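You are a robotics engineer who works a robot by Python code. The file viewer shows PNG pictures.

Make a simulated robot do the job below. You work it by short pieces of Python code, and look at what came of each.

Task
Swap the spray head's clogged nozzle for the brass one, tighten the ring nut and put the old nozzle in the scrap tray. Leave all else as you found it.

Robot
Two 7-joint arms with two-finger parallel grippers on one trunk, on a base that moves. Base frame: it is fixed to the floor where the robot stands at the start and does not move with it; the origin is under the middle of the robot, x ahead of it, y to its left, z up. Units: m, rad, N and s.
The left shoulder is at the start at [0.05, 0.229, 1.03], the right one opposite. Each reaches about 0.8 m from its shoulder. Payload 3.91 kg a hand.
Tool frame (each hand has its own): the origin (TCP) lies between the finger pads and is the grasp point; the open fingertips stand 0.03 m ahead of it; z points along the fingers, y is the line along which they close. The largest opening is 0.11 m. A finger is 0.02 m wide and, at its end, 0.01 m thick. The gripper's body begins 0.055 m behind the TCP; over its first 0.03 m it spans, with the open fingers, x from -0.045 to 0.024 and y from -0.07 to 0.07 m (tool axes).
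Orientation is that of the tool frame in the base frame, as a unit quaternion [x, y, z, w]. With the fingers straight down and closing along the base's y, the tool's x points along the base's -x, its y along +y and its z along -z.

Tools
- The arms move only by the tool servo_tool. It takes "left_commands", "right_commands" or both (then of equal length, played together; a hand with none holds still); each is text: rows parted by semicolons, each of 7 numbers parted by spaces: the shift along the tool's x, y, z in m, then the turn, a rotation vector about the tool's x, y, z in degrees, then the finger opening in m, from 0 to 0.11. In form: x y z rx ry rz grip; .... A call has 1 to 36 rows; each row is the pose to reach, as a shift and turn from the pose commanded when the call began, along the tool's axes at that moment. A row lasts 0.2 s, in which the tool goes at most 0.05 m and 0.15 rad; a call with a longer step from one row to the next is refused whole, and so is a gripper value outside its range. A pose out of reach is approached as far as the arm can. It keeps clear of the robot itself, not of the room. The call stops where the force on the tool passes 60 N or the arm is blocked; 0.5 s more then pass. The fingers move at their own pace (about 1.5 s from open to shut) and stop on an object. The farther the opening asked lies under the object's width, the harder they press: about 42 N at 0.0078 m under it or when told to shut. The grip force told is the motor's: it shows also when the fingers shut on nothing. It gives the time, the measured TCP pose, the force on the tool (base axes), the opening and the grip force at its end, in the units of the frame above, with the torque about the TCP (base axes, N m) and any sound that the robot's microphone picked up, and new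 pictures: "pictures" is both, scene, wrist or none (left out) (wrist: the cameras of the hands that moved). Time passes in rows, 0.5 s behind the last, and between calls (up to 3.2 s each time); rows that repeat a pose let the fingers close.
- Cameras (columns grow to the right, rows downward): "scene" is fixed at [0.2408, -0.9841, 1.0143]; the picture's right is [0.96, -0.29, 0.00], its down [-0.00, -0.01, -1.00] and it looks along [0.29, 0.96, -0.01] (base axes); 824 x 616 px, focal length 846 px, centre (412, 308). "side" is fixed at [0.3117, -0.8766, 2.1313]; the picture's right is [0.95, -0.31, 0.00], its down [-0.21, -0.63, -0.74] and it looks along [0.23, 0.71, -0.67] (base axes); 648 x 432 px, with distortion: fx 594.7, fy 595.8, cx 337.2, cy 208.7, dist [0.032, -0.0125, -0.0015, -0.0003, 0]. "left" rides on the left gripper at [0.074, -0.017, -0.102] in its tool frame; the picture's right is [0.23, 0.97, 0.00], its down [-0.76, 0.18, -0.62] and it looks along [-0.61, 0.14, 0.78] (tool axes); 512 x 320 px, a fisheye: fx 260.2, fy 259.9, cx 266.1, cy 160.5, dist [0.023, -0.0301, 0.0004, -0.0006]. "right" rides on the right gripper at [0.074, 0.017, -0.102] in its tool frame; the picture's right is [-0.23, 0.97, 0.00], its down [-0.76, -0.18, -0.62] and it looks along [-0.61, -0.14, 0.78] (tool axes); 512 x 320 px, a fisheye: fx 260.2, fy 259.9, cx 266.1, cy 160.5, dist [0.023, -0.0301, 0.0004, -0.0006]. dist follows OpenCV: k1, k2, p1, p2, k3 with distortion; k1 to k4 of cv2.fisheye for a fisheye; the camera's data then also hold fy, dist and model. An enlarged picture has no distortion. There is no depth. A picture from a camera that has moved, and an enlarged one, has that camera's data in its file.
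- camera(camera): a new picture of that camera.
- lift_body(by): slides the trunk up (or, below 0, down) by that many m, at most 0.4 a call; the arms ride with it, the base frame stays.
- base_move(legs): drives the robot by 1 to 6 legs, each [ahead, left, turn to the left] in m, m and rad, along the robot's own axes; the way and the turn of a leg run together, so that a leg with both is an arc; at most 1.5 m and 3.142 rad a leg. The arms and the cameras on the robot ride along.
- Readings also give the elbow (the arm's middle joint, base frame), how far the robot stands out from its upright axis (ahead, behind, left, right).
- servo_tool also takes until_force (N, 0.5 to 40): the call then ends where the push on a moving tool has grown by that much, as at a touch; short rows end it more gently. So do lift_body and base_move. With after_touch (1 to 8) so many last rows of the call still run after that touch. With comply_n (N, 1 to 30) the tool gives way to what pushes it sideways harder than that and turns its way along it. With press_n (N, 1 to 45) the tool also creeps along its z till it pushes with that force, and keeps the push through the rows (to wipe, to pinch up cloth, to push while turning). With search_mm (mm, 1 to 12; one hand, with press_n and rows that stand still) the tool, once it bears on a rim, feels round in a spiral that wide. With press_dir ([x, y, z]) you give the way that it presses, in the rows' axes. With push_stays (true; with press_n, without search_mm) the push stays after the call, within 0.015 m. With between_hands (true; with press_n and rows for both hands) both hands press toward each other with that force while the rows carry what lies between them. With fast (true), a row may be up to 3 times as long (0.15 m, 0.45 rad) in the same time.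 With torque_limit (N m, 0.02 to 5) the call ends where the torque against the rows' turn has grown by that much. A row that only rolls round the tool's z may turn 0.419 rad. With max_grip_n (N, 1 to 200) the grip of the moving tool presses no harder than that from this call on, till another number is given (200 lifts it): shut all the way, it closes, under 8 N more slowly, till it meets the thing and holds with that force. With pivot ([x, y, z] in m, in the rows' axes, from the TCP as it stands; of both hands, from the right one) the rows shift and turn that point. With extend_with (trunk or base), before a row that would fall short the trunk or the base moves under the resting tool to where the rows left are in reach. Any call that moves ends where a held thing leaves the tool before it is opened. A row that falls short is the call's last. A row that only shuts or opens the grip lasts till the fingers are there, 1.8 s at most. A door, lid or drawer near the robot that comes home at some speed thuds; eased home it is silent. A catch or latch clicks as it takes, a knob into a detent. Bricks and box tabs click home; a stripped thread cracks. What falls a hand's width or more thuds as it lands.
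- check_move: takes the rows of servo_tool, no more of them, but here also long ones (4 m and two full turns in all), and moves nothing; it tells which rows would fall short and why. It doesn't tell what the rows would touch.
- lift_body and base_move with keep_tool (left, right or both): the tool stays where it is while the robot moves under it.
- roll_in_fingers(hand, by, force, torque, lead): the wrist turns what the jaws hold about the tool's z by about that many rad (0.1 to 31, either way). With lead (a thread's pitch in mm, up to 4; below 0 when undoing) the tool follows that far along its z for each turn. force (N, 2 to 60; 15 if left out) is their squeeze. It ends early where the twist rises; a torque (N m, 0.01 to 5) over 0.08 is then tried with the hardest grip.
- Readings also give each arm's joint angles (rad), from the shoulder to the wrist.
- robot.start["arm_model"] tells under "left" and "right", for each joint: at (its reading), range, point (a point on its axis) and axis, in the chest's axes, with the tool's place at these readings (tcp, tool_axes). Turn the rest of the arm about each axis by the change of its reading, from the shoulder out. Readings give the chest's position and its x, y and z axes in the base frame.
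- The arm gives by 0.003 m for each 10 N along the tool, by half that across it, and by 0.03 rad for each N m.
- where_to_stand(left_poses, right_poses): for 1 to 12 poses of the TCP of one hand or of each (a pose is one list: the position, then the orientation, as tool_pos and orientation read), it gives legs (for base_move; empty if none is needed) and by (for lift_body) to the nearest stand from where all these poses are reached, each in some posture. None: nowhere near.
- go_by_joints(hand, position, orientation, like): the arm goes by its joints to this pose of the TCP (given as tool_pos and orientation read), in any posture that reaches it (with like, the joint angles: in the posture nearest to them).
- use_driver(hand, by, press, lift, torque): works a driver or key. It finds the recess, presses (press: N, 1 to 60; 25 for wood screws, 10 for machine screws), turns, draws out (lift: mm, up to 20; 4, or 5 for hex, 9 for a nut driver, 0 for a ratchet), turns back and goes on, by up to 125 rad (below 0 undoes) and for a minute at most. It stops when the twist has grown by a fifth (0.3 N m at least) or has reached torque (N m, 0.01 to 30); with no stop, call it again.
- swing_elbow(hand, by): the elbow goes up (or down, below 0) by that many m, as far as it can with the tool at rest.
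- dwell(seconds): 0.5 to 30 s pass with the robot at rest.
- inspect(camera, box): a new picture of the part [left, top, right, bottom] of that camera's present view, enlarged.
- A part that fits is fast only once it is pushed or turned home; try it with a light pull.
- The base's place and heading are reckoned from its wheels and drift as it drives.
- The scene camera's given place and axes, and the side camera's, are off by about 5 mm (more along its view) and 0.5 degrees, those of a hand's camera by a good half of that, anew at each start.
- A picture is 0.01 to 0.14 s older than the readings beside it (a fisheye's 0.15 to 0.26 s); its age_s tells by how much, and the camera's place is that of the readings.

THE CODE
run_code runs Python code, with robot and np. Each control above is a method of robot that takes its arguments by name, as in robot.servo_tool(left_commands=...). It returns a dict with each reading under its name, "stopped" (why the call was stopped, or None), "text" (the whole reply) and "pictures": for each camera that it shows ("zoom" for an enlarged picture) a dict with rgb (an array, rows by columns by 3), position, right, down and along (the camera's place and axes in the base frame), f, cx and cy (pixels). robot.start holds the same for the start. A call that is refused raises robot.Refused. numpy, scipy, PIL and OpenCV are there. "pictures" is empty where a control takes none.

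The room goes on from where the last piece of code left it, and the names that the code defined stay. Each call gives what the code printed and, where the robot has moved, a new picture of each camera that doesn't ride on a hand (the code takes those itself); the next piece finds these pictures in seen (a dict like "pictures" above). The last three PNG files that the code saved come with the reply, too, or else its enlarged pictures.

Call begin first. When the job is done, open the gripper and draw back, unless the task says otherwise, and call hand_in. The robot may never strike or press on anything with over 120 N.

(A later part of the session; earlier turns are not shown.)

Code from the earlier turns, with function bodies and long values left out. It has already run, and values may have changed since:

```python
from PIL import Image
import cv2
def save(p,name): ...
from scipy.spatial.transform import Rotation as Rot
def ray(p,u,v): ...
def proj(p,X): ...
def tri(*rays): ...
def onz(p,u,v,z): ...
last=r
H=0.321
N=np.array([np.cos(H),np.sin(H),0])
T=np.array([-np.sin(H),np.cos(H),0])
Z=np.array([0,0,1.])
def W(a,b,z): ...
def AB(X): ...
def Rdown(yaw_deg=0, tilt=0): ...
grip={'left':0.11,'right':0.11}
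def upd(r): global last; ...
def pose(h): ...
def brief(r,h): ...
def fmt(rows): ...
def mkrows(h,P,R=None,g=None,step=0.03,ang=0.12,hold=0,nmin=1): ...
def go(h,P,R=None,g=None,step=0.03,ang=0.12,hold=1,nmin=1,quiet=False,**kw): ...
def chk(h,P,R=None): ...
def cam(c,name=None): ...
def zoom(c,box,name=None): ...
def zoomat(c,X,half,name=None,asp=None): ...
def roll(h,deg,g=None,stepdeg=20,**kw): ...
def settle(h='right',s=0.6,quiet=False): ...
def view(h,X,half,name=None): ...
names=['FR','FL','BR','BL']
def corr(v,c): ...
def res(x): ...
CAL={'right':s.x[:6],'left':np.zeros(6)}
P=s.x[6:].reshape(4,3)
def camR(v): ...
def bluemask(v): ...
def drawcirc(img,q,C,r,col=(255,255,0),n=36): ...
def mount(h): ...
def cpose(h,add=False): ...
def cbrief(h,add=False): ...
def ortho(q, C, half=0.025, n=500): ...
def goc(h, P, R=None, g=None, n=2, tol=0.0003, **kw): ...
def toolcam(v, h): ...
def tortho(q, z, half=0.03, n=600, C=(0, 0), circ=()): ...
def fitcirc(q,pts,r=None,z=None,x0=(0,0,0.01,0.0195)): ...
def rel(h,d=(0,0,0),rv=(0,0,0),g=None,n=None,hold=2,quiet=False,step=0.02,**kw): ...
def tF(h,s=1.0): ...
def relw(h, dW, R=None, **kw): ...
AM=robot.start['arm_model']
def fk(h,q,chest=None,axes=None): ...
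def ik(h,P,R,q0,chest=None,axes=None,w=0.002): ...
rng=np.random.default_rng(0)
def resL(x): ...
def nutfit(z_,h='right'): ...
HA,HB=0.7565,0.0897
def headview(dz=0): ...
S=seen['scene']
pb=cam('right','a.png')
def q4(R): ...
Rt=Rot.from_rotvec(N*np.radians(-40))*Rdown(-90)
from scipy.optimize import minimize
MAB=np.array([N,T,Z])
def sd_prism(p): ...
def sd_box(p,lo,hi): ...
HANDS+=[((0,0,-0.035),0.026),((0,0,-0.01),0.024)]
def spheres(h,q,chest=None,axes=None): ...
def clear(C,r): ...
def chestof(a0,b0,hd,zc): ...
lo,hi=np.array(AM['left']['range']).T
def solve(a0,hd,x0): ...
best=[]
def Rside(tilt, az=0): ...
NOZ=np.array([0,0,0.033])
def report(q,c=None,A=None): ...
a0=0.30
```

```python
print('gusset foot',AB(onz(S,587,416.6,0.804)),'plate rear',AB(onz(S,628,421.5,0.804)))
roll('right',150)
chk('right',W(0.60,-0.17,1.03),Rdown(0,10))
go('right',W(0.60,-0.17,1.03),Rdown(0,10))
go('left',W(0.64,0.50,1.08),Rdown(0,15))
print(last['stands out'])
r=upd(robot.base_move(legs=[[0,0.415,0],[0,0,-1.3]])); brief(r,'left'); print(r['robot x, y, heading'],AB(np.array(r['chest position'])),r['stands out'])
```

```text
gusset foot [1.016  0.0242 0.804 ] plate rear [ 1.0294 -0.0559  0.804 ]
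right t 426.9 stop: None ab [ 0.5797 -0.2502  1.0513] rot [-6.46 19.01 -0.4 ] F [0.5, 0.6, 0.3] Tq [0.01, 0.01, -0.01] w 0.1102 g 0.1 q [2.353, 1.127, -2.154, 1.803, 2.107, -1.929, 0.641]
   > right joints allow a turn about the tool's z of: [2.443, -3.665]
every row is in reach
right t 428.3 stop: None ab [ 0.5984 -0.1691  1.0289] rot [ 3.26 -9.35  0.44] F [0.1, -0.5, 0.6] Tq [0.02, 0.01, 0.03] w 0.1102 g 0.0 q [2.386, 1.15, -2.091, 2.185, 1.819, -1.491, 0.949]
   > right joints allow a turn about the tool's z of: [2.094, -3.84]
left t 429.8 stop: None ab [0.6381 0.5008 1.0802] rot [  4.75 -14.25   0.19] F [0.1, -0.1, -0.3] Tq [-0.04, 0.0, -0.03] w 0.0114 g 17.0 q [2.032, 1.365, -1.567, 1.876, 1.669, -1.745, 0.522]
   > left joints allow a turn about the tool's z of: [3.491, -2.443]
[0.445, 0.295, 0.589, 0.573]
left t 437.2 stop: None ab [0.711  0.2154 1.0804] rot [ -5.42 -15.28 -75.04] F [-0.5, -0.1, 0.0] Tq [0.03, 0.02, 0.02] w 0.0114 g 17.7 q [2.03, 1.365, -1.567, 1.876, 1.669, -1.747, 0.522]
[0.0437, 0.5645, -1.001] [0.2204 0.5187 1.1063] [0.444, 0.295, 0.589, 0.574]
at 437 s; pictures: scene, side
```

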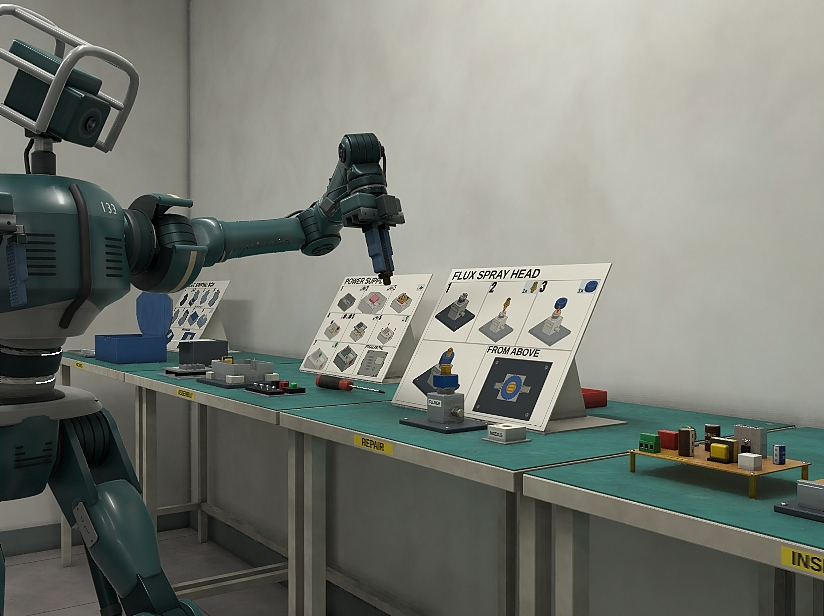

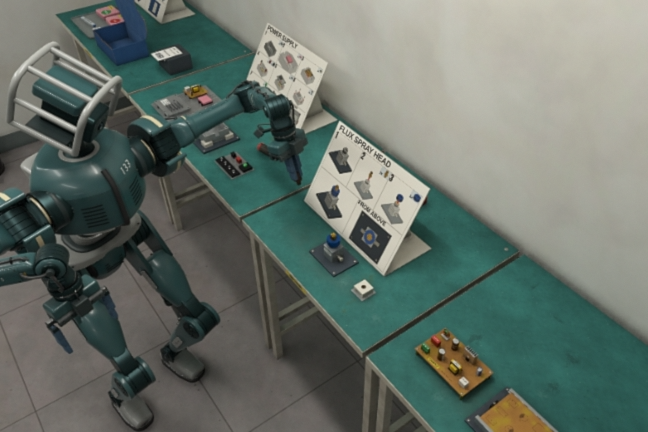

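```python
hd=last['robot x, y, heading'][2]-H
da=0.075
r=upd(robot.base_move(legs=[[da*np.cos(hd),-da*np.sin(hd),0]])); brief(r,'left'); print(r['robot x, y, heading'],AB(np.array(r['chest position'])))
settle('left')
pl=cam('left','a.png')
z_=zoomat('left',W(HA,HB,0.82),70)
q=corr(z_,CAL['left']) if 'tR' in z_ else corr(dict(z_,tR=pose('left')[1]),CAL['left'])
im=z_['rgb'].astype(np.uint8).copy()
for X in P:
    u,v=proj(q,X); print(u,v); cv2.circle(im,(int(u),int(v)),3,(255,0,0),-1)
Image.fromarray(im).save('b.png'); qchk=q
```

```text
left t 438.8 stop: None ab [0.7853 0.2162 1.0811] rot [ -5.42 -15.28 -75.04] F [1.0, -0.5, -1.5] Tq [-0.03, -0.01, 0.0] w 0.0114 g 17.6 q [2.03, 1.365, -1.567, 1.876, 1.669, -1.747, 0.522]
[0.1143, 0.5832, -1.0] [0.294  0.5192 1.1057]
left t 439.4 stop: None ab [0.7854 0.216  1.0812] rot [ -5.42 -15.28 -75.04] F [-0.1, -0.8, -1.1] Tq [0.01, 0.0, -0.01] w 0.0114 g 17.6 q [2.03, 1.365, -1.567, 1.876, 1.669, -1.747, 0.522]
171.98145122712708 334.8559454519346
233.04165248025387 120.75805829613233
315.39523409483814 397.99261308670725
405.4342779441203 214.0732399031732
at 439 s; pictures: scene, side, a.png, b.png
```

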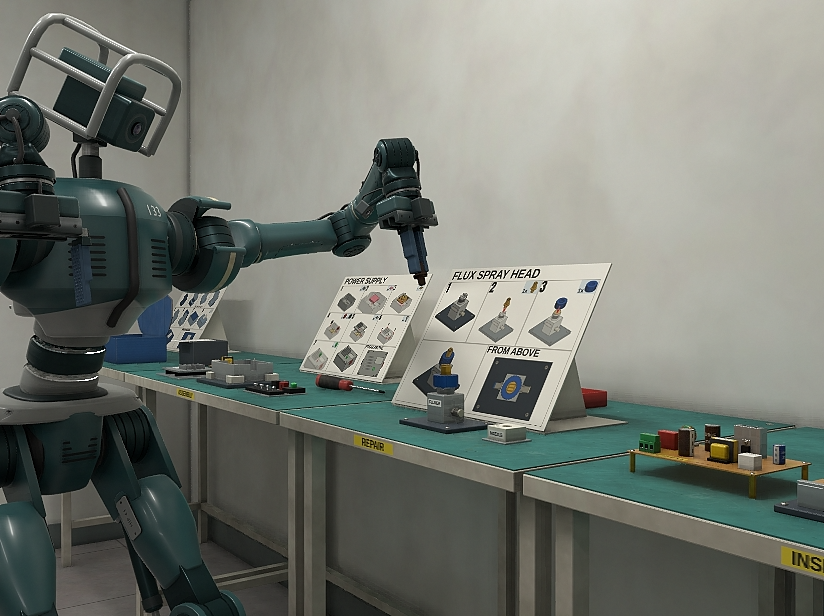

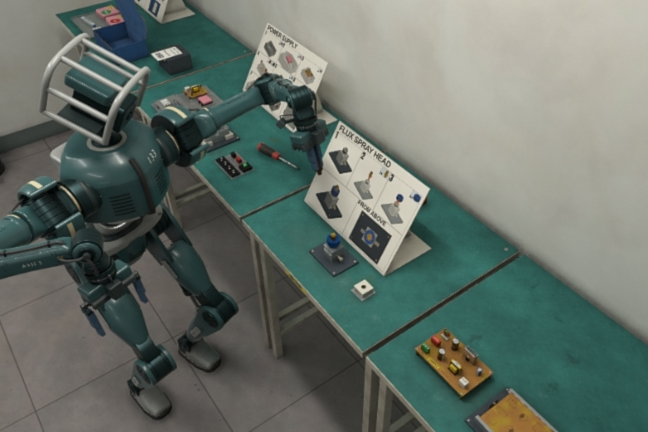

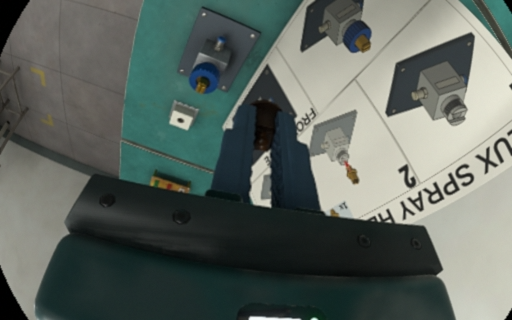

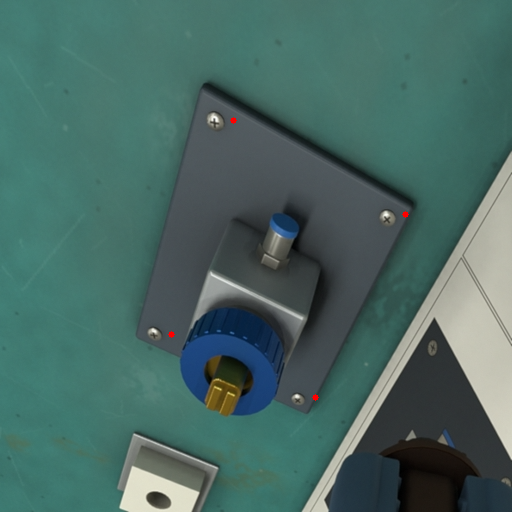

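```python
ob=dict(FR=(154,333.5),FL=(215,120.5),BR=(297.5,399),BL=(387.5,217.5))
Pn=np.array([onz(qchk,*ob[n],0.809) for n in names])
print([AB(x) for x in Pn-P]); d=(Pn[1]+Pn[3]-Pn[0]-Pn[2]); print('yaw',np.degrees(np.arctan2(-d@N,d@T)))
OFF=AB((Pn-P).mean(0)); OFF[2]=0; print(OFF)
def clear(C,r):
    C=C-OFF
    a,b,z=C.T
    u=np.array([0.828,0.803]);v=np.array([0.985,1.072]);e=v-u
    q=np.stack([a,z],-1); t=np.clip((q-u)@e/(e@e),0,1); d2=np.linalg.norm(q-u-t[:,None]*e,axis=1)-0.003
    db=np.maximum(0,np.maximum(-0.068-b,b-0.355))
    return dict(board=np.hypot(d2,db)-r,prism=sd_prism(C)-r,wall=1.235-a-r,card2=sd_box(C,(1.01,0.68,0.8),(1.23,1.1,1.08))-r,bench=z-0.805-r)
def sim(path,q0=None,w=0.002):
    q=np.array(last['left_joint angles']) if q0 is None else q0
    for Pt,R in path:
        q,e=ik('left',Pt,R,q,w=w); print(AB(Pt),np.round(q,2),round(e,4),*report(q))
    return q
print(report(np.array(last['left_joint angles'])))
p0,R0=pose('left')
P1=W(0.86,0.40,1.08);R1=Rside(35,15)
P2=W(1.00,0.46,1.00);R2=Rside(50,10)
P3=W(1.09,0.42,0.95);R3=Rside(55,0)
sim([(P1,R1),(P2,R2),(P3,R3)])
chk('left',P1,R1)
```

```text
[array([-0.0082, -0.0036,  0.0002]), array([-0.0065, -0.0035, -0.0002]), array([-0.0083, -0.0053,  0.0001]), array([-0.0063, -0.005 ,  0.0002])]
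yaw -1.2202981427957535
[-0.0073 -0.0044  0.    ]
({'board': (0.134, 34), 'prism': (0.127, 34), 'wall': (0.311, 7), 'card2': (0.149, 7), 'bench': (0.241, 0)}, array([0.8368, 0.5303, 1.1424]), array([0.772 , 0.2628, 1.2638]))
[0.86 0.4  1.08] [ 2.48  2.06 -1.57  2.17  1.57 -1.9  -2.95] 0.0221 {'board': (0.105, 39), 'prism': (0.098, 39), 'wall': (0.314, 27), 'card2': (0.14, 7), 'bench': (0.119, 7)} [0.7828 0.6741 1.0041] [0.8172 0.494  1.2425]
[1.   0.46 1.  ] [ 0.52  2.34 -1.44  1.6   0.36  0.81 -1.8 ] 0.0001 {'board': (0.102, 39), 'prism': (0.092, 39), 'wall': (0.159, 27), 'card2': (0.033, 20), 'bench': (0.177, 39)} [0.7323 0.6821 1.2819] [0.9746 0.6034 1.122 ]
[1.09 0.42 0.95] [ 0.48  1.85 -1.32  0.91  0.26  1.14 -1.8 ] 0.0001 {'board': (0.125, 35), 'prism': (0.104, 39), 'wall': (0.06, 26), 'card2': (0.032, 15), 'bench': (0.127, 39)} [0.8151 0.6293 1.1686] [1.09   0.5756 1.059 ]
left hand would fall short: row 27 (row 27: joint 7 at its end (1 is at the shoulder); short by 0.005 m and 0.07 rad; another posture of the arm reaches the last pose; with extend_with the robot looks for a place from which the rows are in reach)
at 439 s; pictures: scene, side
```

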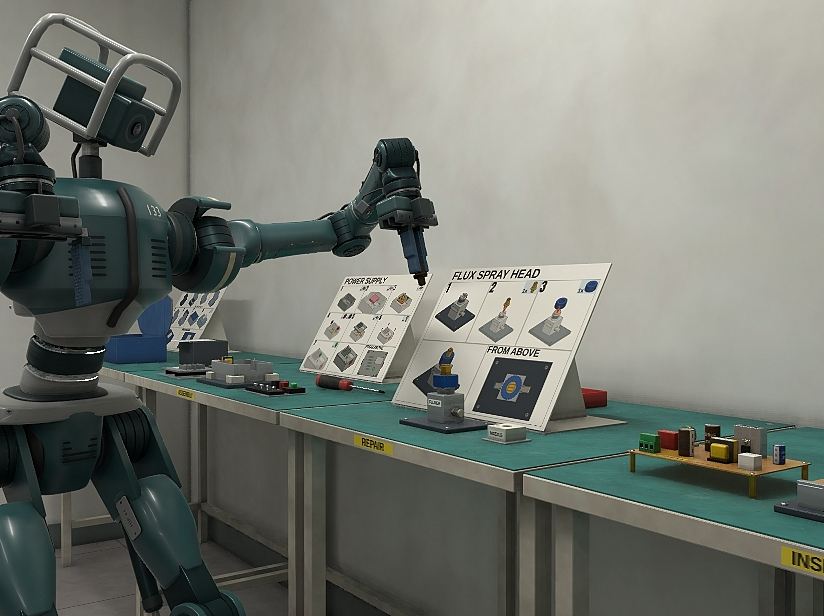

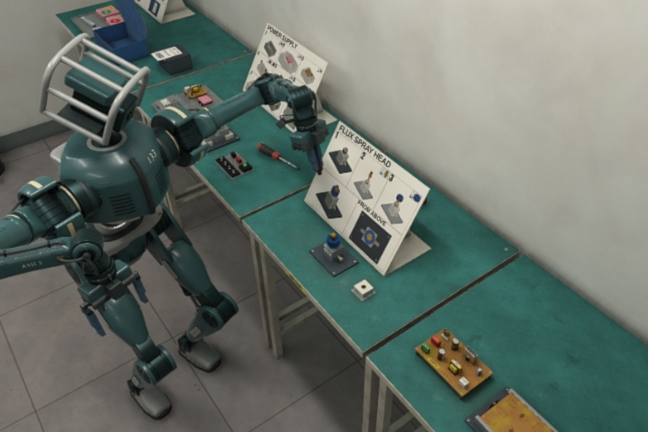

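```python
cch=np.array(last['chest position']);Ach=np.array(last['chest axes']).T
def nozpose(a,b,z,R): return W(a,b,z)-R.apply(NOZ)
for dz in(0,-0.06):
    c=cch+dz*Z
    for tilt in(50,58):
        q=np.array([1.4,1.5,-1.5,0.8,2.4,-1.0,1.8])
        for nz in[(1.09,0.175,0.822),(1.09,0.24,0.88),(1.08,0.33,0.92),(1.04,0.38,0.97)]:
            R=Rside(tilt); q,e=ik('left',nozpose(*nz,R),R,q,c,Ach,w=0.001)
            print(dz,tilt,nz,np.round(q,2),round(e,4),*report(q,c,Ach))
```

```text
0 50 (1.09, 0.175, 0.822) [ 1.1   1.15 -1.39  0.37  2.65 -1.01  1.68] 0.0 {'board': (0.006, 14), 'prism': (-0.013, 15), 'wall': (0.06, 27), 'card2': (0.191, 7), 'bench': (0.021, 39)} [0.8268 0.4693 1.0422] [1.09   0.3459 0.9653]
0 50 (1.09, 0.24, 0.88) [ 1.11  1.48 -1.39  0.78  2.62 -0.97  1.79] 0.0 {'board': (0.061, 16), 'prism': (0.024, 34), 'wall': (0.06, 28), 'card2': (0.122, 7), 'bench': (0.079, 39)} [0.8367 0.5599 1.087 ] [1.0901 0.4109 1.0233]
0 50 (1.08, 0.33, 0.92) [ 1.12  1.76 -1.45  1.    2.69 -1.01  1.76] 0.0 {'board': (0.072, 35), 'prism': (0.041, 35), 'wall': (0.07, 29), 'card2': (0.069, 14), 'bench': (0.119, 39)} [0.8187 0.6366 1.1243] [1.0801 0.5009 1.0633]
0 50 (1.04, 0.38, 0.97) [ 1.11  2.02 -1.39  1.29  2.68 -1.01  1.83] 0.0 {'board': (0.08, 35), 'prism': (0.057, 39), 'wall': (0.11, 28), 'card2': (0.05, 16), 'bench': (0.169, 39)} [0.7822 0.6983 1.1602] [1.0401 0.5509 1.1133]
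0 58 (1.09, 0.175, 0.822) [ 0.97  1.14 -1.26  0.34  2.81 -1.02  1.54] 0.0 {'board': (0.021, 14), 'prism': (-0.0, 16), 'wall': (0.06, 27), 'card2': (0.189, 7), 'bench': (0.016, 39)} [0.8243 0.4744 1.0276] [1.09   0.3641 0.9401]
0 58 (1.09, 0.24, 0.88) [ 0.64  1.47 -0.95  0.77  2.81 -0.95  1.63] 0.0 {'board': (0.079, 16), 'prism': (0.023, 34), 'wall': (0.06, 28), 'card2': (0.119, 7), 'bench': (0.074, 39)} [0.8348 0.5682 1.0751] [1.0901 0.4291 0.9981]
0 58 (1.08, 0.33, 0.92) [ 1.48  1.77 -1.78  0.99  2.81 -1.01  1.63] 0.0 {'board': (0.082, 35), 'prism': (0.048, 35), 'wall': (0.07, 26), 'card2': (0.056, 14), 'bench': (0.114, 39)} [0.8157 0.6457 1.1056] [1.08   0.5191 1.0382]
0 58 (1.04, 0.38, 0.97) [ 1.38  2.02 -1.57  1.28  2.7  -1.02  1.76] 0.0 {'board': (0.088, 39), 'prism': (0.06, 39), 'wall': (0.11, 28), 'card2': (0.026, 16), 'bench': (0.164, 39)} [0.778  0.7112 1.128 ] [1.0401 0.5691 1.0881]
-0.06 50 (1.09, 0.175, 0.822) [ 1.28  1.28 -1.49  0.58  2.54 -0.99  1.84] 0.0 {'board': (0.022, 14), 'prism': (-0.003, 16), 'wall': (0.06, 26), 'card2': (0.163, 7), 'bench': (0.021, 39)} [0.8362 0.499  1.016 ] [1.0901 0.3459 0.9653]
-0.06 50 (1.09, 0.24, 0.88) [ 1.36  1.52 -1.44  0.83  2.4  -1.06  1.96] 0.0 {'board': (0.066, 17), 'prism': (0.024, 34), 'wall': (0.06, 28), 'card2': (0.117, 7), 'bench': (0.079, 39)} [0.836  0.5708 1.0409] [1.0901 0.4109 1.0233]
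-0.06 50 (1.08, 0.33, 0.92) [ 1.38  1.77 -1.39  1.01  2.39 -1.16  1.97] 0.0 {'board': (0.072, 35), 'prism': (0.041, 35), 'wall': (0.07, 28), 'card2': (0.065, 13), 'bench': (0.119, 39)} [0.8159 0.6446 1.0574] [1.0801 0.5009 1.0633]
-0.06 50 (1.04, 0.38, 0.97) [ 1.36  1.99 -1.27  1.26  2.36 -1.22  2.08] 0.0 {'board': (0.08, 35), 'prism': (0.057, 39), 'wall': (0.11, 28), 'card2': (0.039, 15), 'bench': (0.169, 39)} [0.7835 0.7027 1.0737] [1.0401 0.5509 1.1133]
-0.06 58 (1.09, 0.175, 0.822) [ 1.14  1.3  -1.41  0.6   2.77 -0.95  1.68] 0.0 {'board': (0.04, 14), 'prism': (0.01, 16), 'wall': (0.06, 27), 'card2': (0.154, 7), 'bench': (0.016, 39)} [0.8361 0.5108 1.0067] [1.0901 0.3641 0.9401]
-0.06 58 (1.09, 0.24, 0.88) [ 1.18  1.56 -1.38  0.85  2.69 -0.98  1.78] 0.0 {'board': (0.083, 37), 'prism': (0.023, 34), 'wall': (0.06, 28), 'card2': (0.113, 7), 'bench': (0.074, 39)} [0.8342 0.5816 1.04  ] [1.0901 0.4291 0.9981]
-0.06 58 (1.08, 0.33, 0.92) [ 1.2   1.81 -1.4   1.02  2.73 -1.07  1.77] 0.0 {'board': (0.082, 35), 'prism': (0.048, 35), 'wall': (0.07, 29), 'card2': (0.054, 14), 'bench': (0.114, 39)} [0.812  0.6522 1.0685] [1.0801 0.5191 1.0381]
-0.06 58 (1.04, 0.38, 0.97) [ 1.19  2.05 -1.33  1.27  2.72 -1.08  1.85] 0.0 {'board': (0.088, 39), 'prism': (0.06, 39), 'wall': (0.11, 28), 'card2': (0.025, 16), 'bench': (0.164, 39)} [0.7745 0.7101 1.0971] [1.0401 0.5691 1.0881]
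at 439 s; pictures: none, as the robot has not moved
```

```python
q0=np.array(last['left_joint angles'])
RB=Rside(45); qB,e=ik('left',nozpose(1.03,0.38,1.07,RB),RB,np.array([1.5,1.9,-1.5,1.2,2.3,-1.2,2.0]),w=0.001); print(qB,e,*report(qB))
def jpath(h,qa,qb,n):
    Pa,Ra=fk(h,qa); rows=[]
    for k in range(1,n+1):
        q=qa+(qb-qa)*k/n; Pk,Rk=fk(h,q)
        rows.append(list(Ra.T@(Pk[-1]-Pa[-1]))+list(Rot.from_matrix(Ra.T@Rk).as_rotvec(degrees=True))+[grip[h]])
    return rows
for k in range(0,11):
    q=q0+(qB-q0)*k/10; Pk,Rk=fk('left',q); nz=AB(Pk[-1]+Rk@np.array([0,0,0.045]))
    print(k,nz,'nozzle-board',round(clear(nz[None],np.array([0.02]))['board'][0],3),report(q)[0])
qM=(q0+qB)/2
print(robot.check_move(left_commands=fmt(jpath('left',q0,qM,14)))['text'])
print(robot.check_move(left_commands=fmt(jpath('left',q0,qB,28)))['text'])
```

```text
[ 1.4185  1.9417 -1.0919  1.2606  2.1307 -1.4042  2.2691] 5.138343027128134e-06 {'board': (0.058, 39), 'prism': (0.056, 39), 'wall': (0.12, 26), 'card2': (0.096, 14), 'bench': (0.241, 0)} [0.7912 0.6916 1.1292] [1.0301 0.5377 1.2276]
0 [0.7873 0.2041 1.0368] nozzle-board 0.124 {'board': (0.134, 34), 'prism': (0.127, 34), 'wall': (0.311, 7), 'card2': (0.149, 7), 'bench': (0.241, 0)}
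1 [0.8039 0.2093 1.0301] nozzle-board 0.106 {'board': (0.103, 34), 'prism': (0.096, 34), 'wall': (0.31, 7), 'card2': (0.137, 7), 'bench': (0.241, 0)}
2 [0.8227 0.2163 1.025 ] nozzle-board 0.087 {'board': (0.075, 34), 'prism': (0.068, 34), 'wall': (0.311, 7), 'card2': (0.126, 7), 'bench': (0.238, 7)}
3 [0.8439 0.2255 1.0214] nozzle-board 0.067 {'board': (0.052, 34), 'prism': (0.044, 34), 'wall': (0.292, 36), 'card2': (0.118, 7), 'bench': (0.232, 7)}
4 [0.8671 0.2371 1.0196] nozzle-board 0.046 {'board': (0.033, 34), 'prism': (0.026, 34), 'wall': (0.263, 20), 'card2': (0.112, 7), 'bench': (0.227, 7)}
5 [0.8923 0.2516 1.0197] nozzle-board 0.024 {'board': (0.018, 34), 'prism': (0.011, 34), 'wall': (0.234, 20), 'card2': (0.109, 7), 'bench': (0.224, 7)}
6 [0.919  0.2691 1.022 ] nozzle-board 0.002 {'board': (0.009, 30), 'prism': (0.006, 39), 'wall': (0.208, 20), 'card2': (0.109, 7), 'bench': (0.224, 7)}
7 [0.9468 0.2898 1.0269] nozzle-board -0.019 {'board': (-0.009, 39), 'prism': (-0.016, 39), 'wall': (0.177, 28), 'card2': (0.112, 7), 'bench': (0.226, 7)}
8 [0.975  0.3139 1.0349] nozzle-board -0.007 {'board': (-0.02, 39), 'prism': (-0.02, 39), 'wall': (0.151, 28), 'card2': (0.115, 12), 'bench': (0.23, 7)}
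9 [1.003  0.3412 1.0462] nozzle-board 0.012 {'board': (0.017, 39), 'prism': (0.014, 39), 'wall': (0.132, 28), 'card2': (0.104, 13), 'bench': (0.236, 7)}
10 [1.03   0.3715 1.0615] nozzle-board 0.035 {'board': (0.058, 39), 'prism': (0.056, 39), 'wall': (0.12, 26), 'card2': (0.096, 14), 'bench': (0.241, 0)}
every row is in reach
every row is in reach
at 439 s; pictures: scene, side
```

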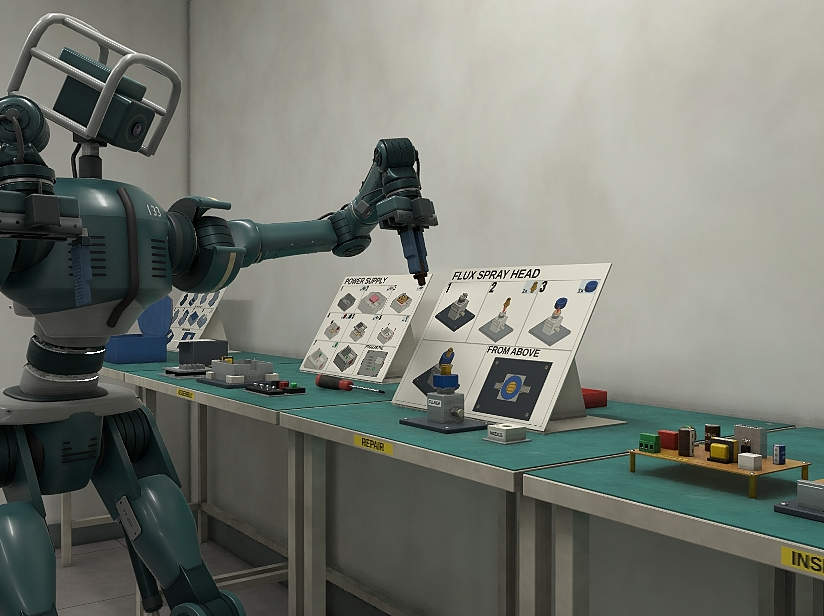

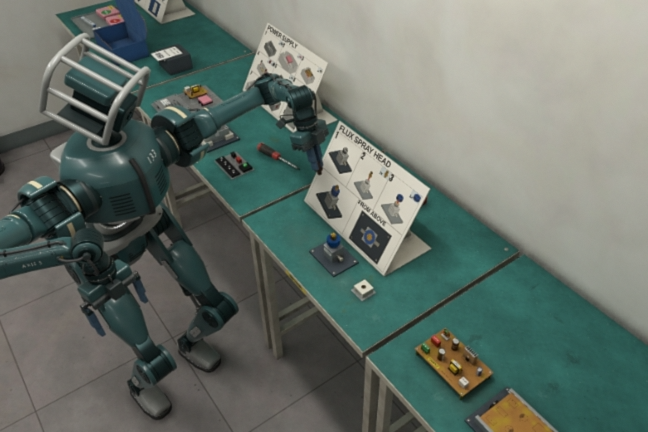

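```python
r=upd(robot.lift_body(by=0.14)); brief(r,'left')
q0=np.array(last['left_joint angles'])
RB=Rside(48); qB,e=ik('left',nozpose(1.07,0.36,1.20,RB),RB,qB,w=0.001); print(qB,e,*report(qB))
worst=1
for k in range(0,21):
    q=q0+(qB-q0)*k/20; Pk,Rk=fk('left',q); nz=AB(Pk[-1]+Rk@np.array([0,0,0.045]))
    worst=min(worst,clear(nz[None],np.array([0.02]))['board'][0],*[v[0] for v in report(q)[0].values()])
print('worst',worst)
rows=jpath('left',q0,qB,28); rows+=[rows[-1]]*2
t=robot.check_move(left_commands=fmt(rows))['text']; print(t)
if worst>0.05 and 'every row' in t:
    r=upd(robot.servo_tool(left_commands=fmt(rows))); settle('left')
    print(*report(np.array(last['left_joint angles'])))
    pl=cam('left','a.png')
```

```text
left t 441.7 stop: None ab [0.7853 0.2174 1.2204] rot [ -5.42 -15.28 -75.04] F [-0.3, 0.2, -0.8] Tq [0.01, 0.04, 0.0] w 0.0114 g 17.4 q [2.014, 1.367, -1.55, 1.878, 1.667, -1.749, 0.522]
[ 1.4184  1.8028 -1.09    1.0275  2.1318 -1.41    2.1544] 3.7142814519816874e-06 {'board': (0.16, 39), 'prism': (0.159, 39), 'wall': (0.08, 27), 'card2': (0.185, 7), 'bench': (0.378, 7)} [0.8121 0.654  1.2628] [1.0701 0.5258 1.3492]
worst 0.07364062454318973
every row is in reach
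left t 448.5 stop: None ab [1.0708 0.3841 1.2239] rot [-47.27  23.64  84.04] F [-0.2, -0.1, -0.2] Tq [0.0, -0.03, 0.0] w 0.0114 g 16.8 q [1.955, 1.751, -1.377, 1.018, 1.899, -1.539, 2.213]
{'board': (0.161, 39), 'prism': (0.16, 39), 'wall': (0.08, 28), 'card2': (0.16, 7), 'bench': (0.345, 7)} [0.8192 0.6394 1.2304] [1.0703 0.5258 1.351 ]
at 448 s; pictures: scene, side, a.png
```

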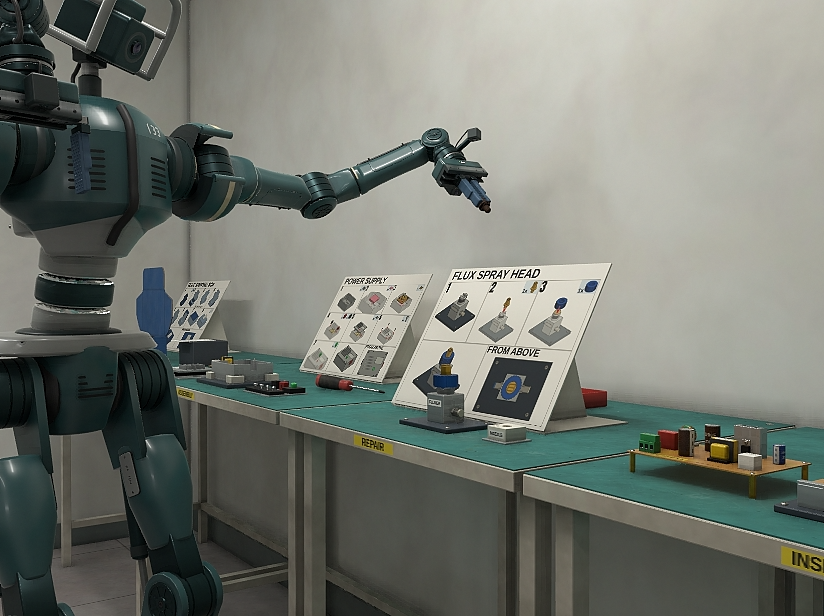

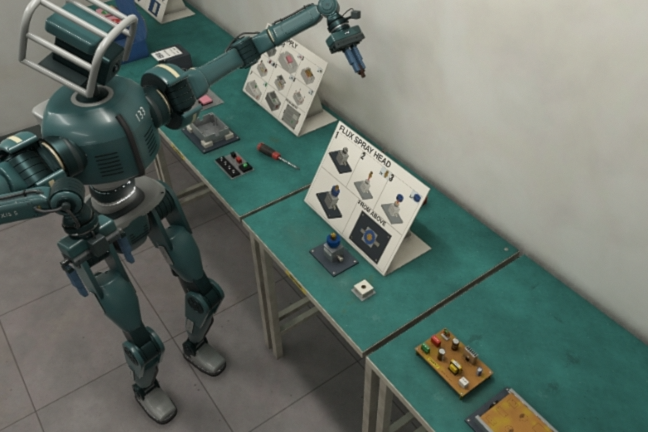

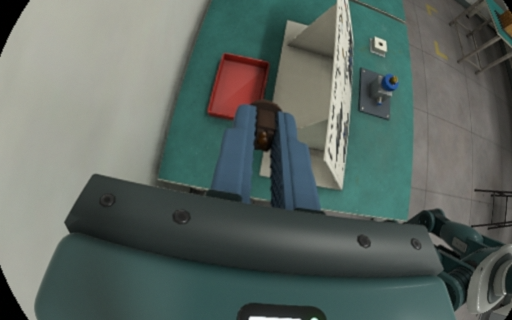

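```python
zt4=zoom('left',[170,0,380,210]); 
q=corr(dict(zt4,tR=pose('left')[1]),CAL['left']); qt4=q
im=zt4['rgb'].astype(np.uint8).copy()
def mark(im,q,pts,col):
    for X in pts:
        u,v=proj(q,W(*(np.array(X)+OFF))); cv2.circle(im,(int(round(u)),int(round(v))),2,col,-1)
mark(im,q,[(1.150,0.098,0.834),(1.150,0.243,0.834),(1.045,0.243,0.834),(1.045,0.098,0.834)],(0,255,255))
mark(im,q,[(0.985,-0.065,1.07),(0.982,0.353,1.07),(1.016,0.265,0.804),(1.016,0.024,0.804)],(255,0,255))
mark(im,q,[(1.235,b,0.8) for b in(0,0.1,0.2,0.3)],(255,255,0))
Image.fromarray(cv2.resize(im,None,fx=2,fy=2,interpolation=cv2.INTER_CUBIC)).save('a.png')
```

```text
at 448 s; pictures: a.png
```

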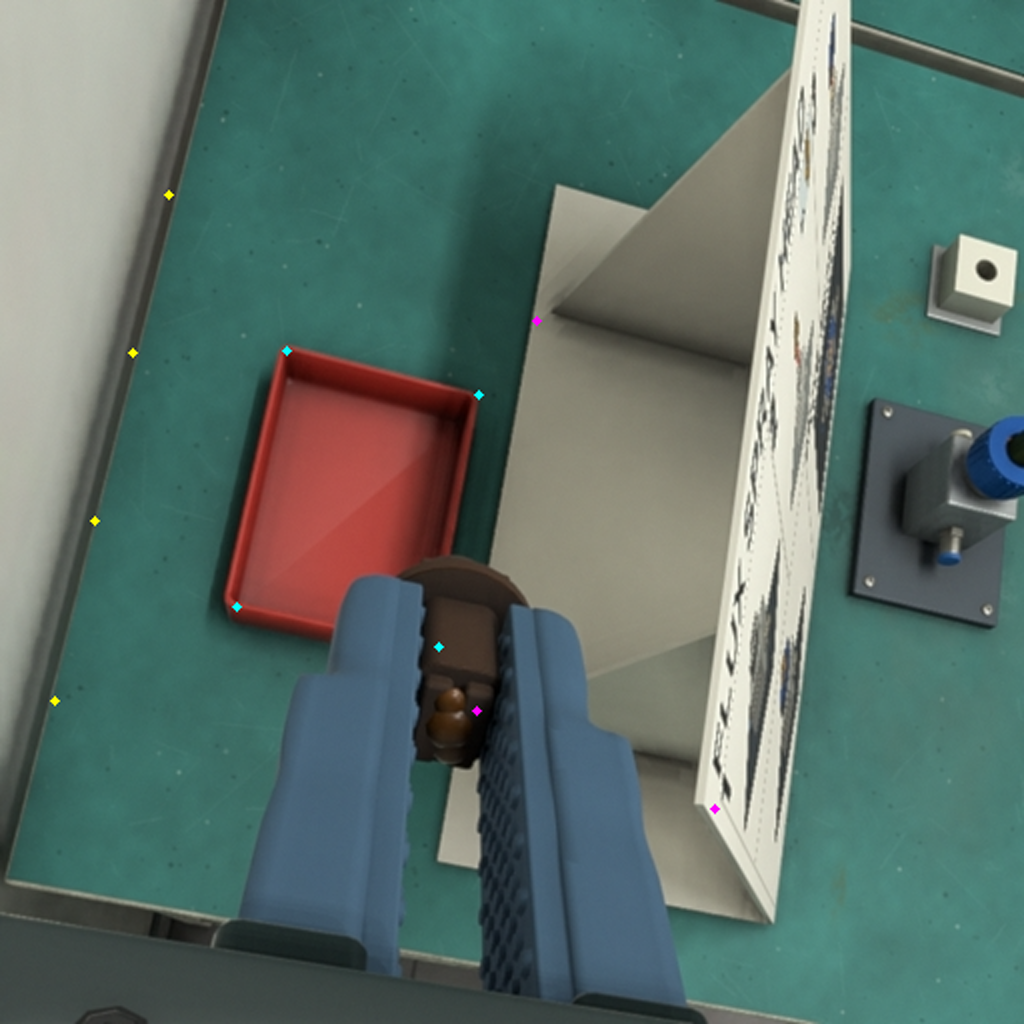

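```python
OFF=OFF+np.array([0.003,0,0])
def st():
    q=np.array(last['left_joint angles']); p,R=pose('left')
    print('noz',AB(p+R.apply(NOZ)),'F',last['left_wrist_force'],*report(q))
R=Rside(55)
go('left',nozpose(1.097,0.33,1.20,R),R,quiet=True); st()
q=np.array(last['left_joint angles'])
for dz in(-0.1,-0.16,-0.22): print(dz,*report(q,np.array(last['chest position'])+dz*Z))
r=upd(robot.lift_body(by=-0.12,until_force=8)); print(r['stopped']); st()
pl=cam('left','a.png')
```

```text
noz [1.0981 0.3307 1.2006] F [-0.9, -0.6, -0.4] {'board': (0.165, 34), 'prism': (0.165, 39), 'wall': (0.056, 27), 'card2': (0.166, 7), 'bench': (0.354, 7)} [0.8273 0.6158 1.2388] [1.096  0.5144 1.3281]
-0.1 {'board': (0.093, 34), 'prism': (0.09, 34), 'wall': (0.056, 27), 'card2': (0.104, 12), 'bench': (0.254, 7)} [0.8273 0.6158 1.1388] [1.096  0.5144 1.2281]
-0.16 {'board': (0.066, 35), 'prism': (0.063, 35), 'wall': (0.056, 27), 'card2': (0.074, 13), 'bench': (0.194, 7)} [0.8273 0.6158 1.0788] [1.096  0.5144 1.1681]
-0.22 {'board': (0.065, 35), 'prism': (0.057, 35), 'wall': (0.056, 27), 'card2': (0.067, 14), 'bench': (0.134, 7)} [0.8273 0.6158 1.0188] [1.096  0.5144 1.1081]
None
noz [1.097  0.3305 1.0794] F [-1.0, 0.6, -0.2] {'board': (0.083, 34), 'prism': (0.08, 34), 'wall': (0.056, 27), 'card2': (0.093, 13), 'bench': (0.234, 7)} [0.8284 0.6143 1.1193] [1.0969 0.5128 1.2089]
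at 457 s; pictures: scene, side, a.png
```

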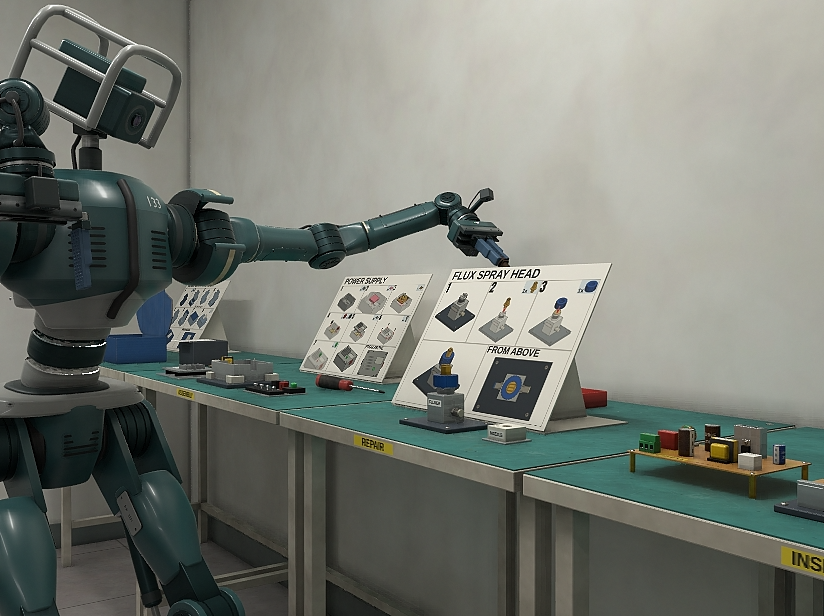

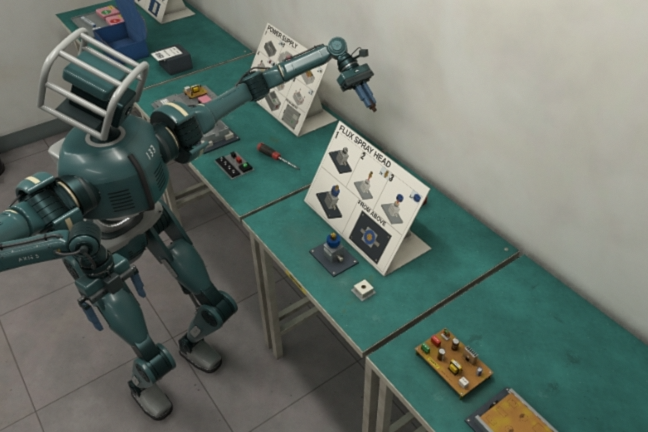

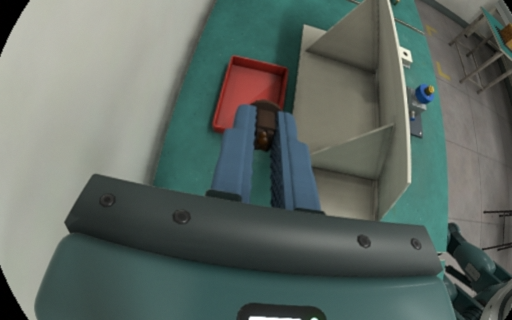

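```python
r=upd(robot.lift_body(by=-0.10,until_force=8)); print(r['stopped']); st()
R=Rside(57)
for nz in[(1.097,0.29,0.93),(1.097,0.25,0.89)]:
    chk('left',nozpose(*nz,R),R)
    r=go('left',nozpose(*nz,R),R,step=0.01,quiet=True,until_force=5); st()
    if r['stopped']: break
settle('left')
pl=cam('left','a.png')
zoom('side',[250,60,450,220],'b.png')
```

```text
None
noz [1.0972 0.3308 0.9814] F [-0.1, -0.1, -0.5] {'board': (0.065, 35), 'prism': (0.057, 35), 'wall': (0.055, 27), 'card2': (0.068, 14), 'bench': (0.136, 7)} [0.8282 0.6152 1.0214] [1.0974 0.5135 1.1089]
every row is in reach
noz [1.0965 0.29   0.9298] F [0.3, -0.7, -0.2] {'board': (0.071, 35), 'prism': (0.034, 35), 'wall': (0.055, 27), 'card2': (0.084, 13), 'bench': (0.124, 39)} [0.8292 0.6116 1.0191] [1.097  0.4783 1.0501]
every row is in reach
noz [1.0968 0.2509 0.888 ] F [0.0, 0.2, 0.3] {'board': (0.082, 37), 'prism': (0.029, 34), 'wall': (0.055, 28), 'card2': (0.111, 12), 'bench': (0.083, 39)} [0.8355 0.5845 1.022 ] [1.0978 0.4379 1.01  ]
left t 470.9 stop: None ab [1.0968 0.2786 0.9062] rot [-56.32  28.11  81.75] F [-0.2, 0.6, -0.4] Tq [0.02, -0.02, -0.01] w 0.0114 g 17.7 q [1.731, 1.566, -1.787, 0.824, 2.543, -1.07, 1.869]
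at 471 s; pictures: scene, side, a.png, b.png
```

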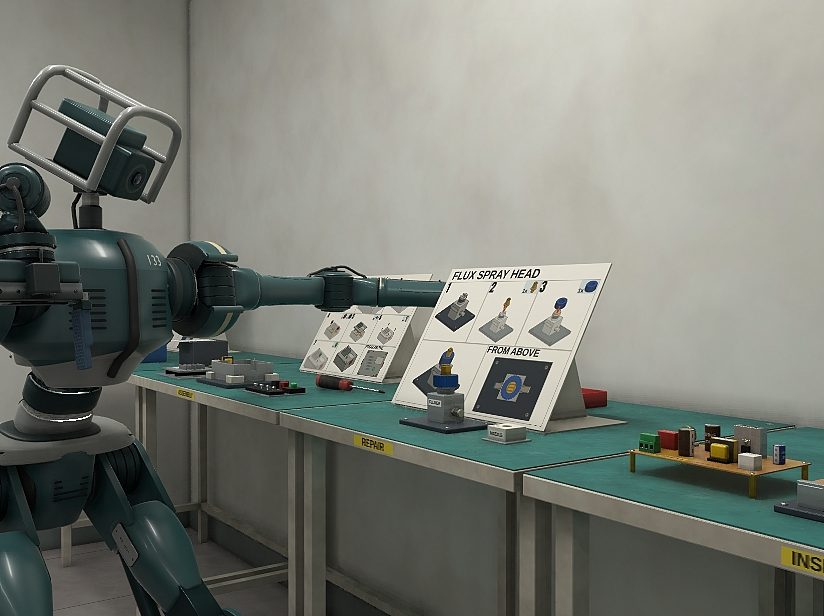

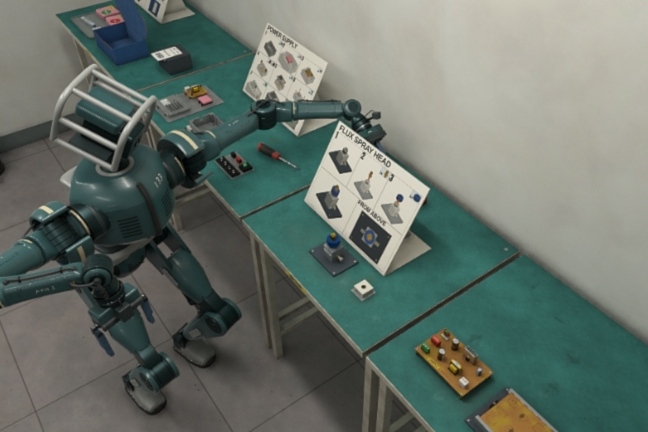

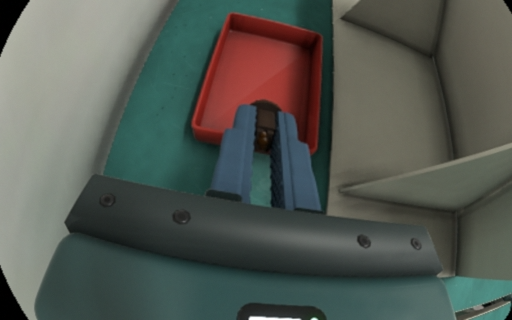

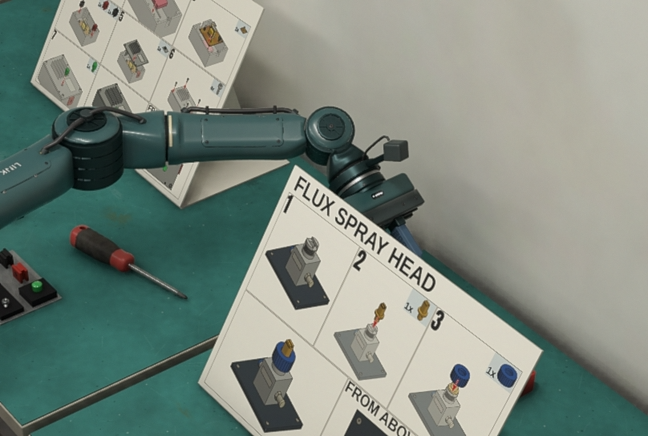

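```python
R=Rside(55)
print(*report(ik('left',nozpose(1.097,0.182,0.82,R),R,np.array(last['left_joint angles']))[0]))
for nz in[(1.097,0.205,0.86),(1.097,0.183,0.838)]:
    chk('left',nozpose(*nz,R),R)
    r=go('left',nozpose(*nz,R),R,step=0.007,quiet=True,until_force=4); st()
    if r['stopped']: break
settle('left')
pl=cam('left','a.png')
zoom('side',[250,60,450,220],'b.png')
```

```text
{'board': (0.04, 14), 'prism': (0.011, 16), 'wall': (0.056, 27), 'card2': (0.155, 7), 'bench': (0.016, 39)} [0.8396 0.509  1.006 ] [1.097  0.3647 0.9479]
every row is in reach
noz [1.0977 0.2035 0.8606] F [1.0, 0.0, -0.2] {'board': (0.053, 15), 'prism': (0.028, 34), 'wall': (0.054, 28), 'card2': (0.136, 7), 'bench': (0.057, 39)} [0.8407 0.5367 1.0217] [1.0988 0.3858 0.9898]
every row is in reach
noz [1.0969 0.1846 0.8384] F [0.3, -0.5, -1.0] {'board': (0.041, 14), 'prism': (0.014, 16), 'wall': (0.056, 28), 'card2': (0.151, 7), 'bench': (0.034, 39)} [0.8393 0.5158 1.009 ] [1.0968 0.3668 0.9649]
left t 475.8 stop: None ab [1.0971 0.2121 0.857 ] rot [-54.46  27.25  82.22] F [-0.4, 0.5, -1.4] Tq [0.07, 0.0, 0.0] w 0.0114 g 17.4 q [1.501, 1.344, -1.758, 0.628, 2.719, -0.998, 1.785]
at 476 s; pictures: scene, side, a.png, b.png
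```

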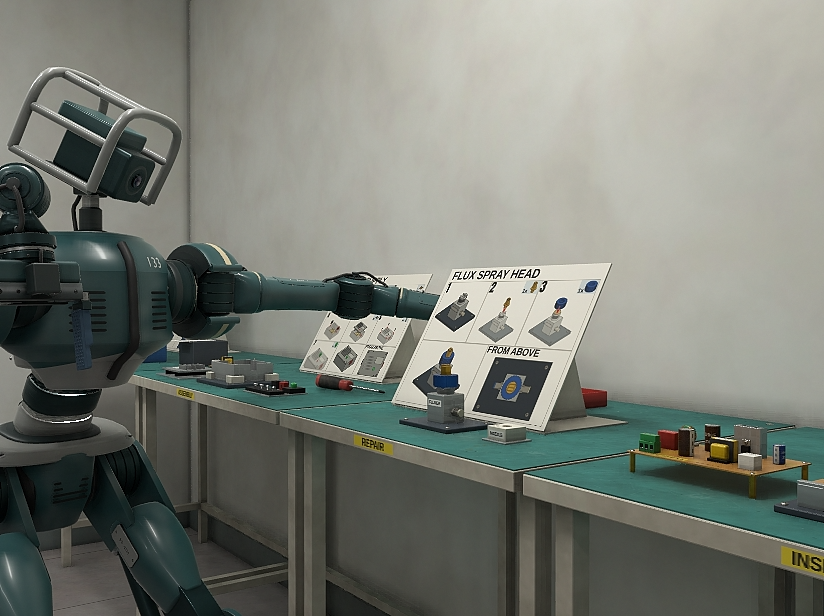

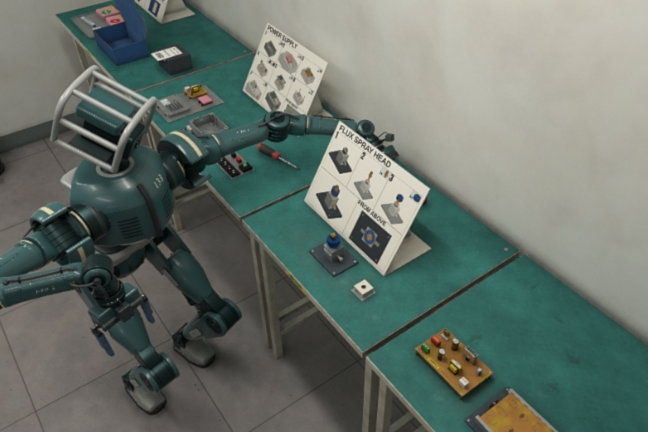

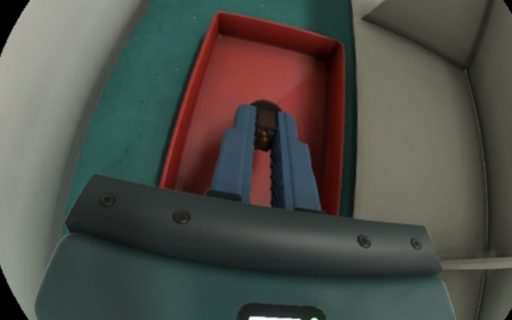

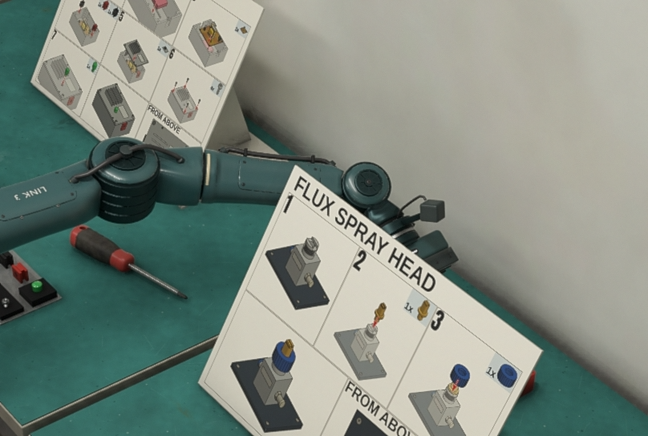

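```python
r=relw('left',(0,0,-0.018),n=12,hold=1,until_force=3); st()
r=rel('left',g=0.034,hold=4); settle('left',1.0)
pl=cam('left','a.png')
zoom('left',[180,20,360,200],'b.png')
```

```text
left t 478.7 stop: None ab [1.0949 0.2122 0.8386] rot [-54.5   27.27  82.31] F [0.1, 0.6, 0.4] Tq [0.0, -0.01, 0.02] w 0.0114 g 17.6 q [1.178, 1.325, -1.314, 0.607, 2.564, -1.011, 1.796]
   > left joints allow a turn about the tool's z of: [4.887, -1.222]
noz [1.0949 0.1851 0.8198] F [0.1, 0.6, 0.4] {'board': (0.046, 14), 'prism': (0.015, 16), 'wall': (0.056, 28), 'card2': (0.152, 7), 'bench': (0.015, 39)} [0.8382 0.5156 0.9897] [1.0968 0.3682 0.9464]
left t 480.0 stop: None ab [1.0947 0.2119 0.8385] rot [-54.3   27.26  82.16] F [0.9, 0.5, -0.8] Tq [-0.01, 0.0, -0.01] w 0.0342 g 0.0 q [1.183, 1.326, -1.318, 0.611, 2.559, -1.009, 1.799]
   > left joints allow a turn about the tool's z of: [4.887, -1.222]
left t 481.0 stop: None ab [1.0947 0.2119 0.8385] rot [-54.3   27.26  82.16] F [-0.4, -0.7, 0.1] Tq [0.01, 0.02, -0.03] w 0.0342 g 0.2 q [1.183, 1.326, -1.318, 0.611, 2.559, -1.009, 1.799]
at 481 s; pictures: scene, side, a.png, b.png
```

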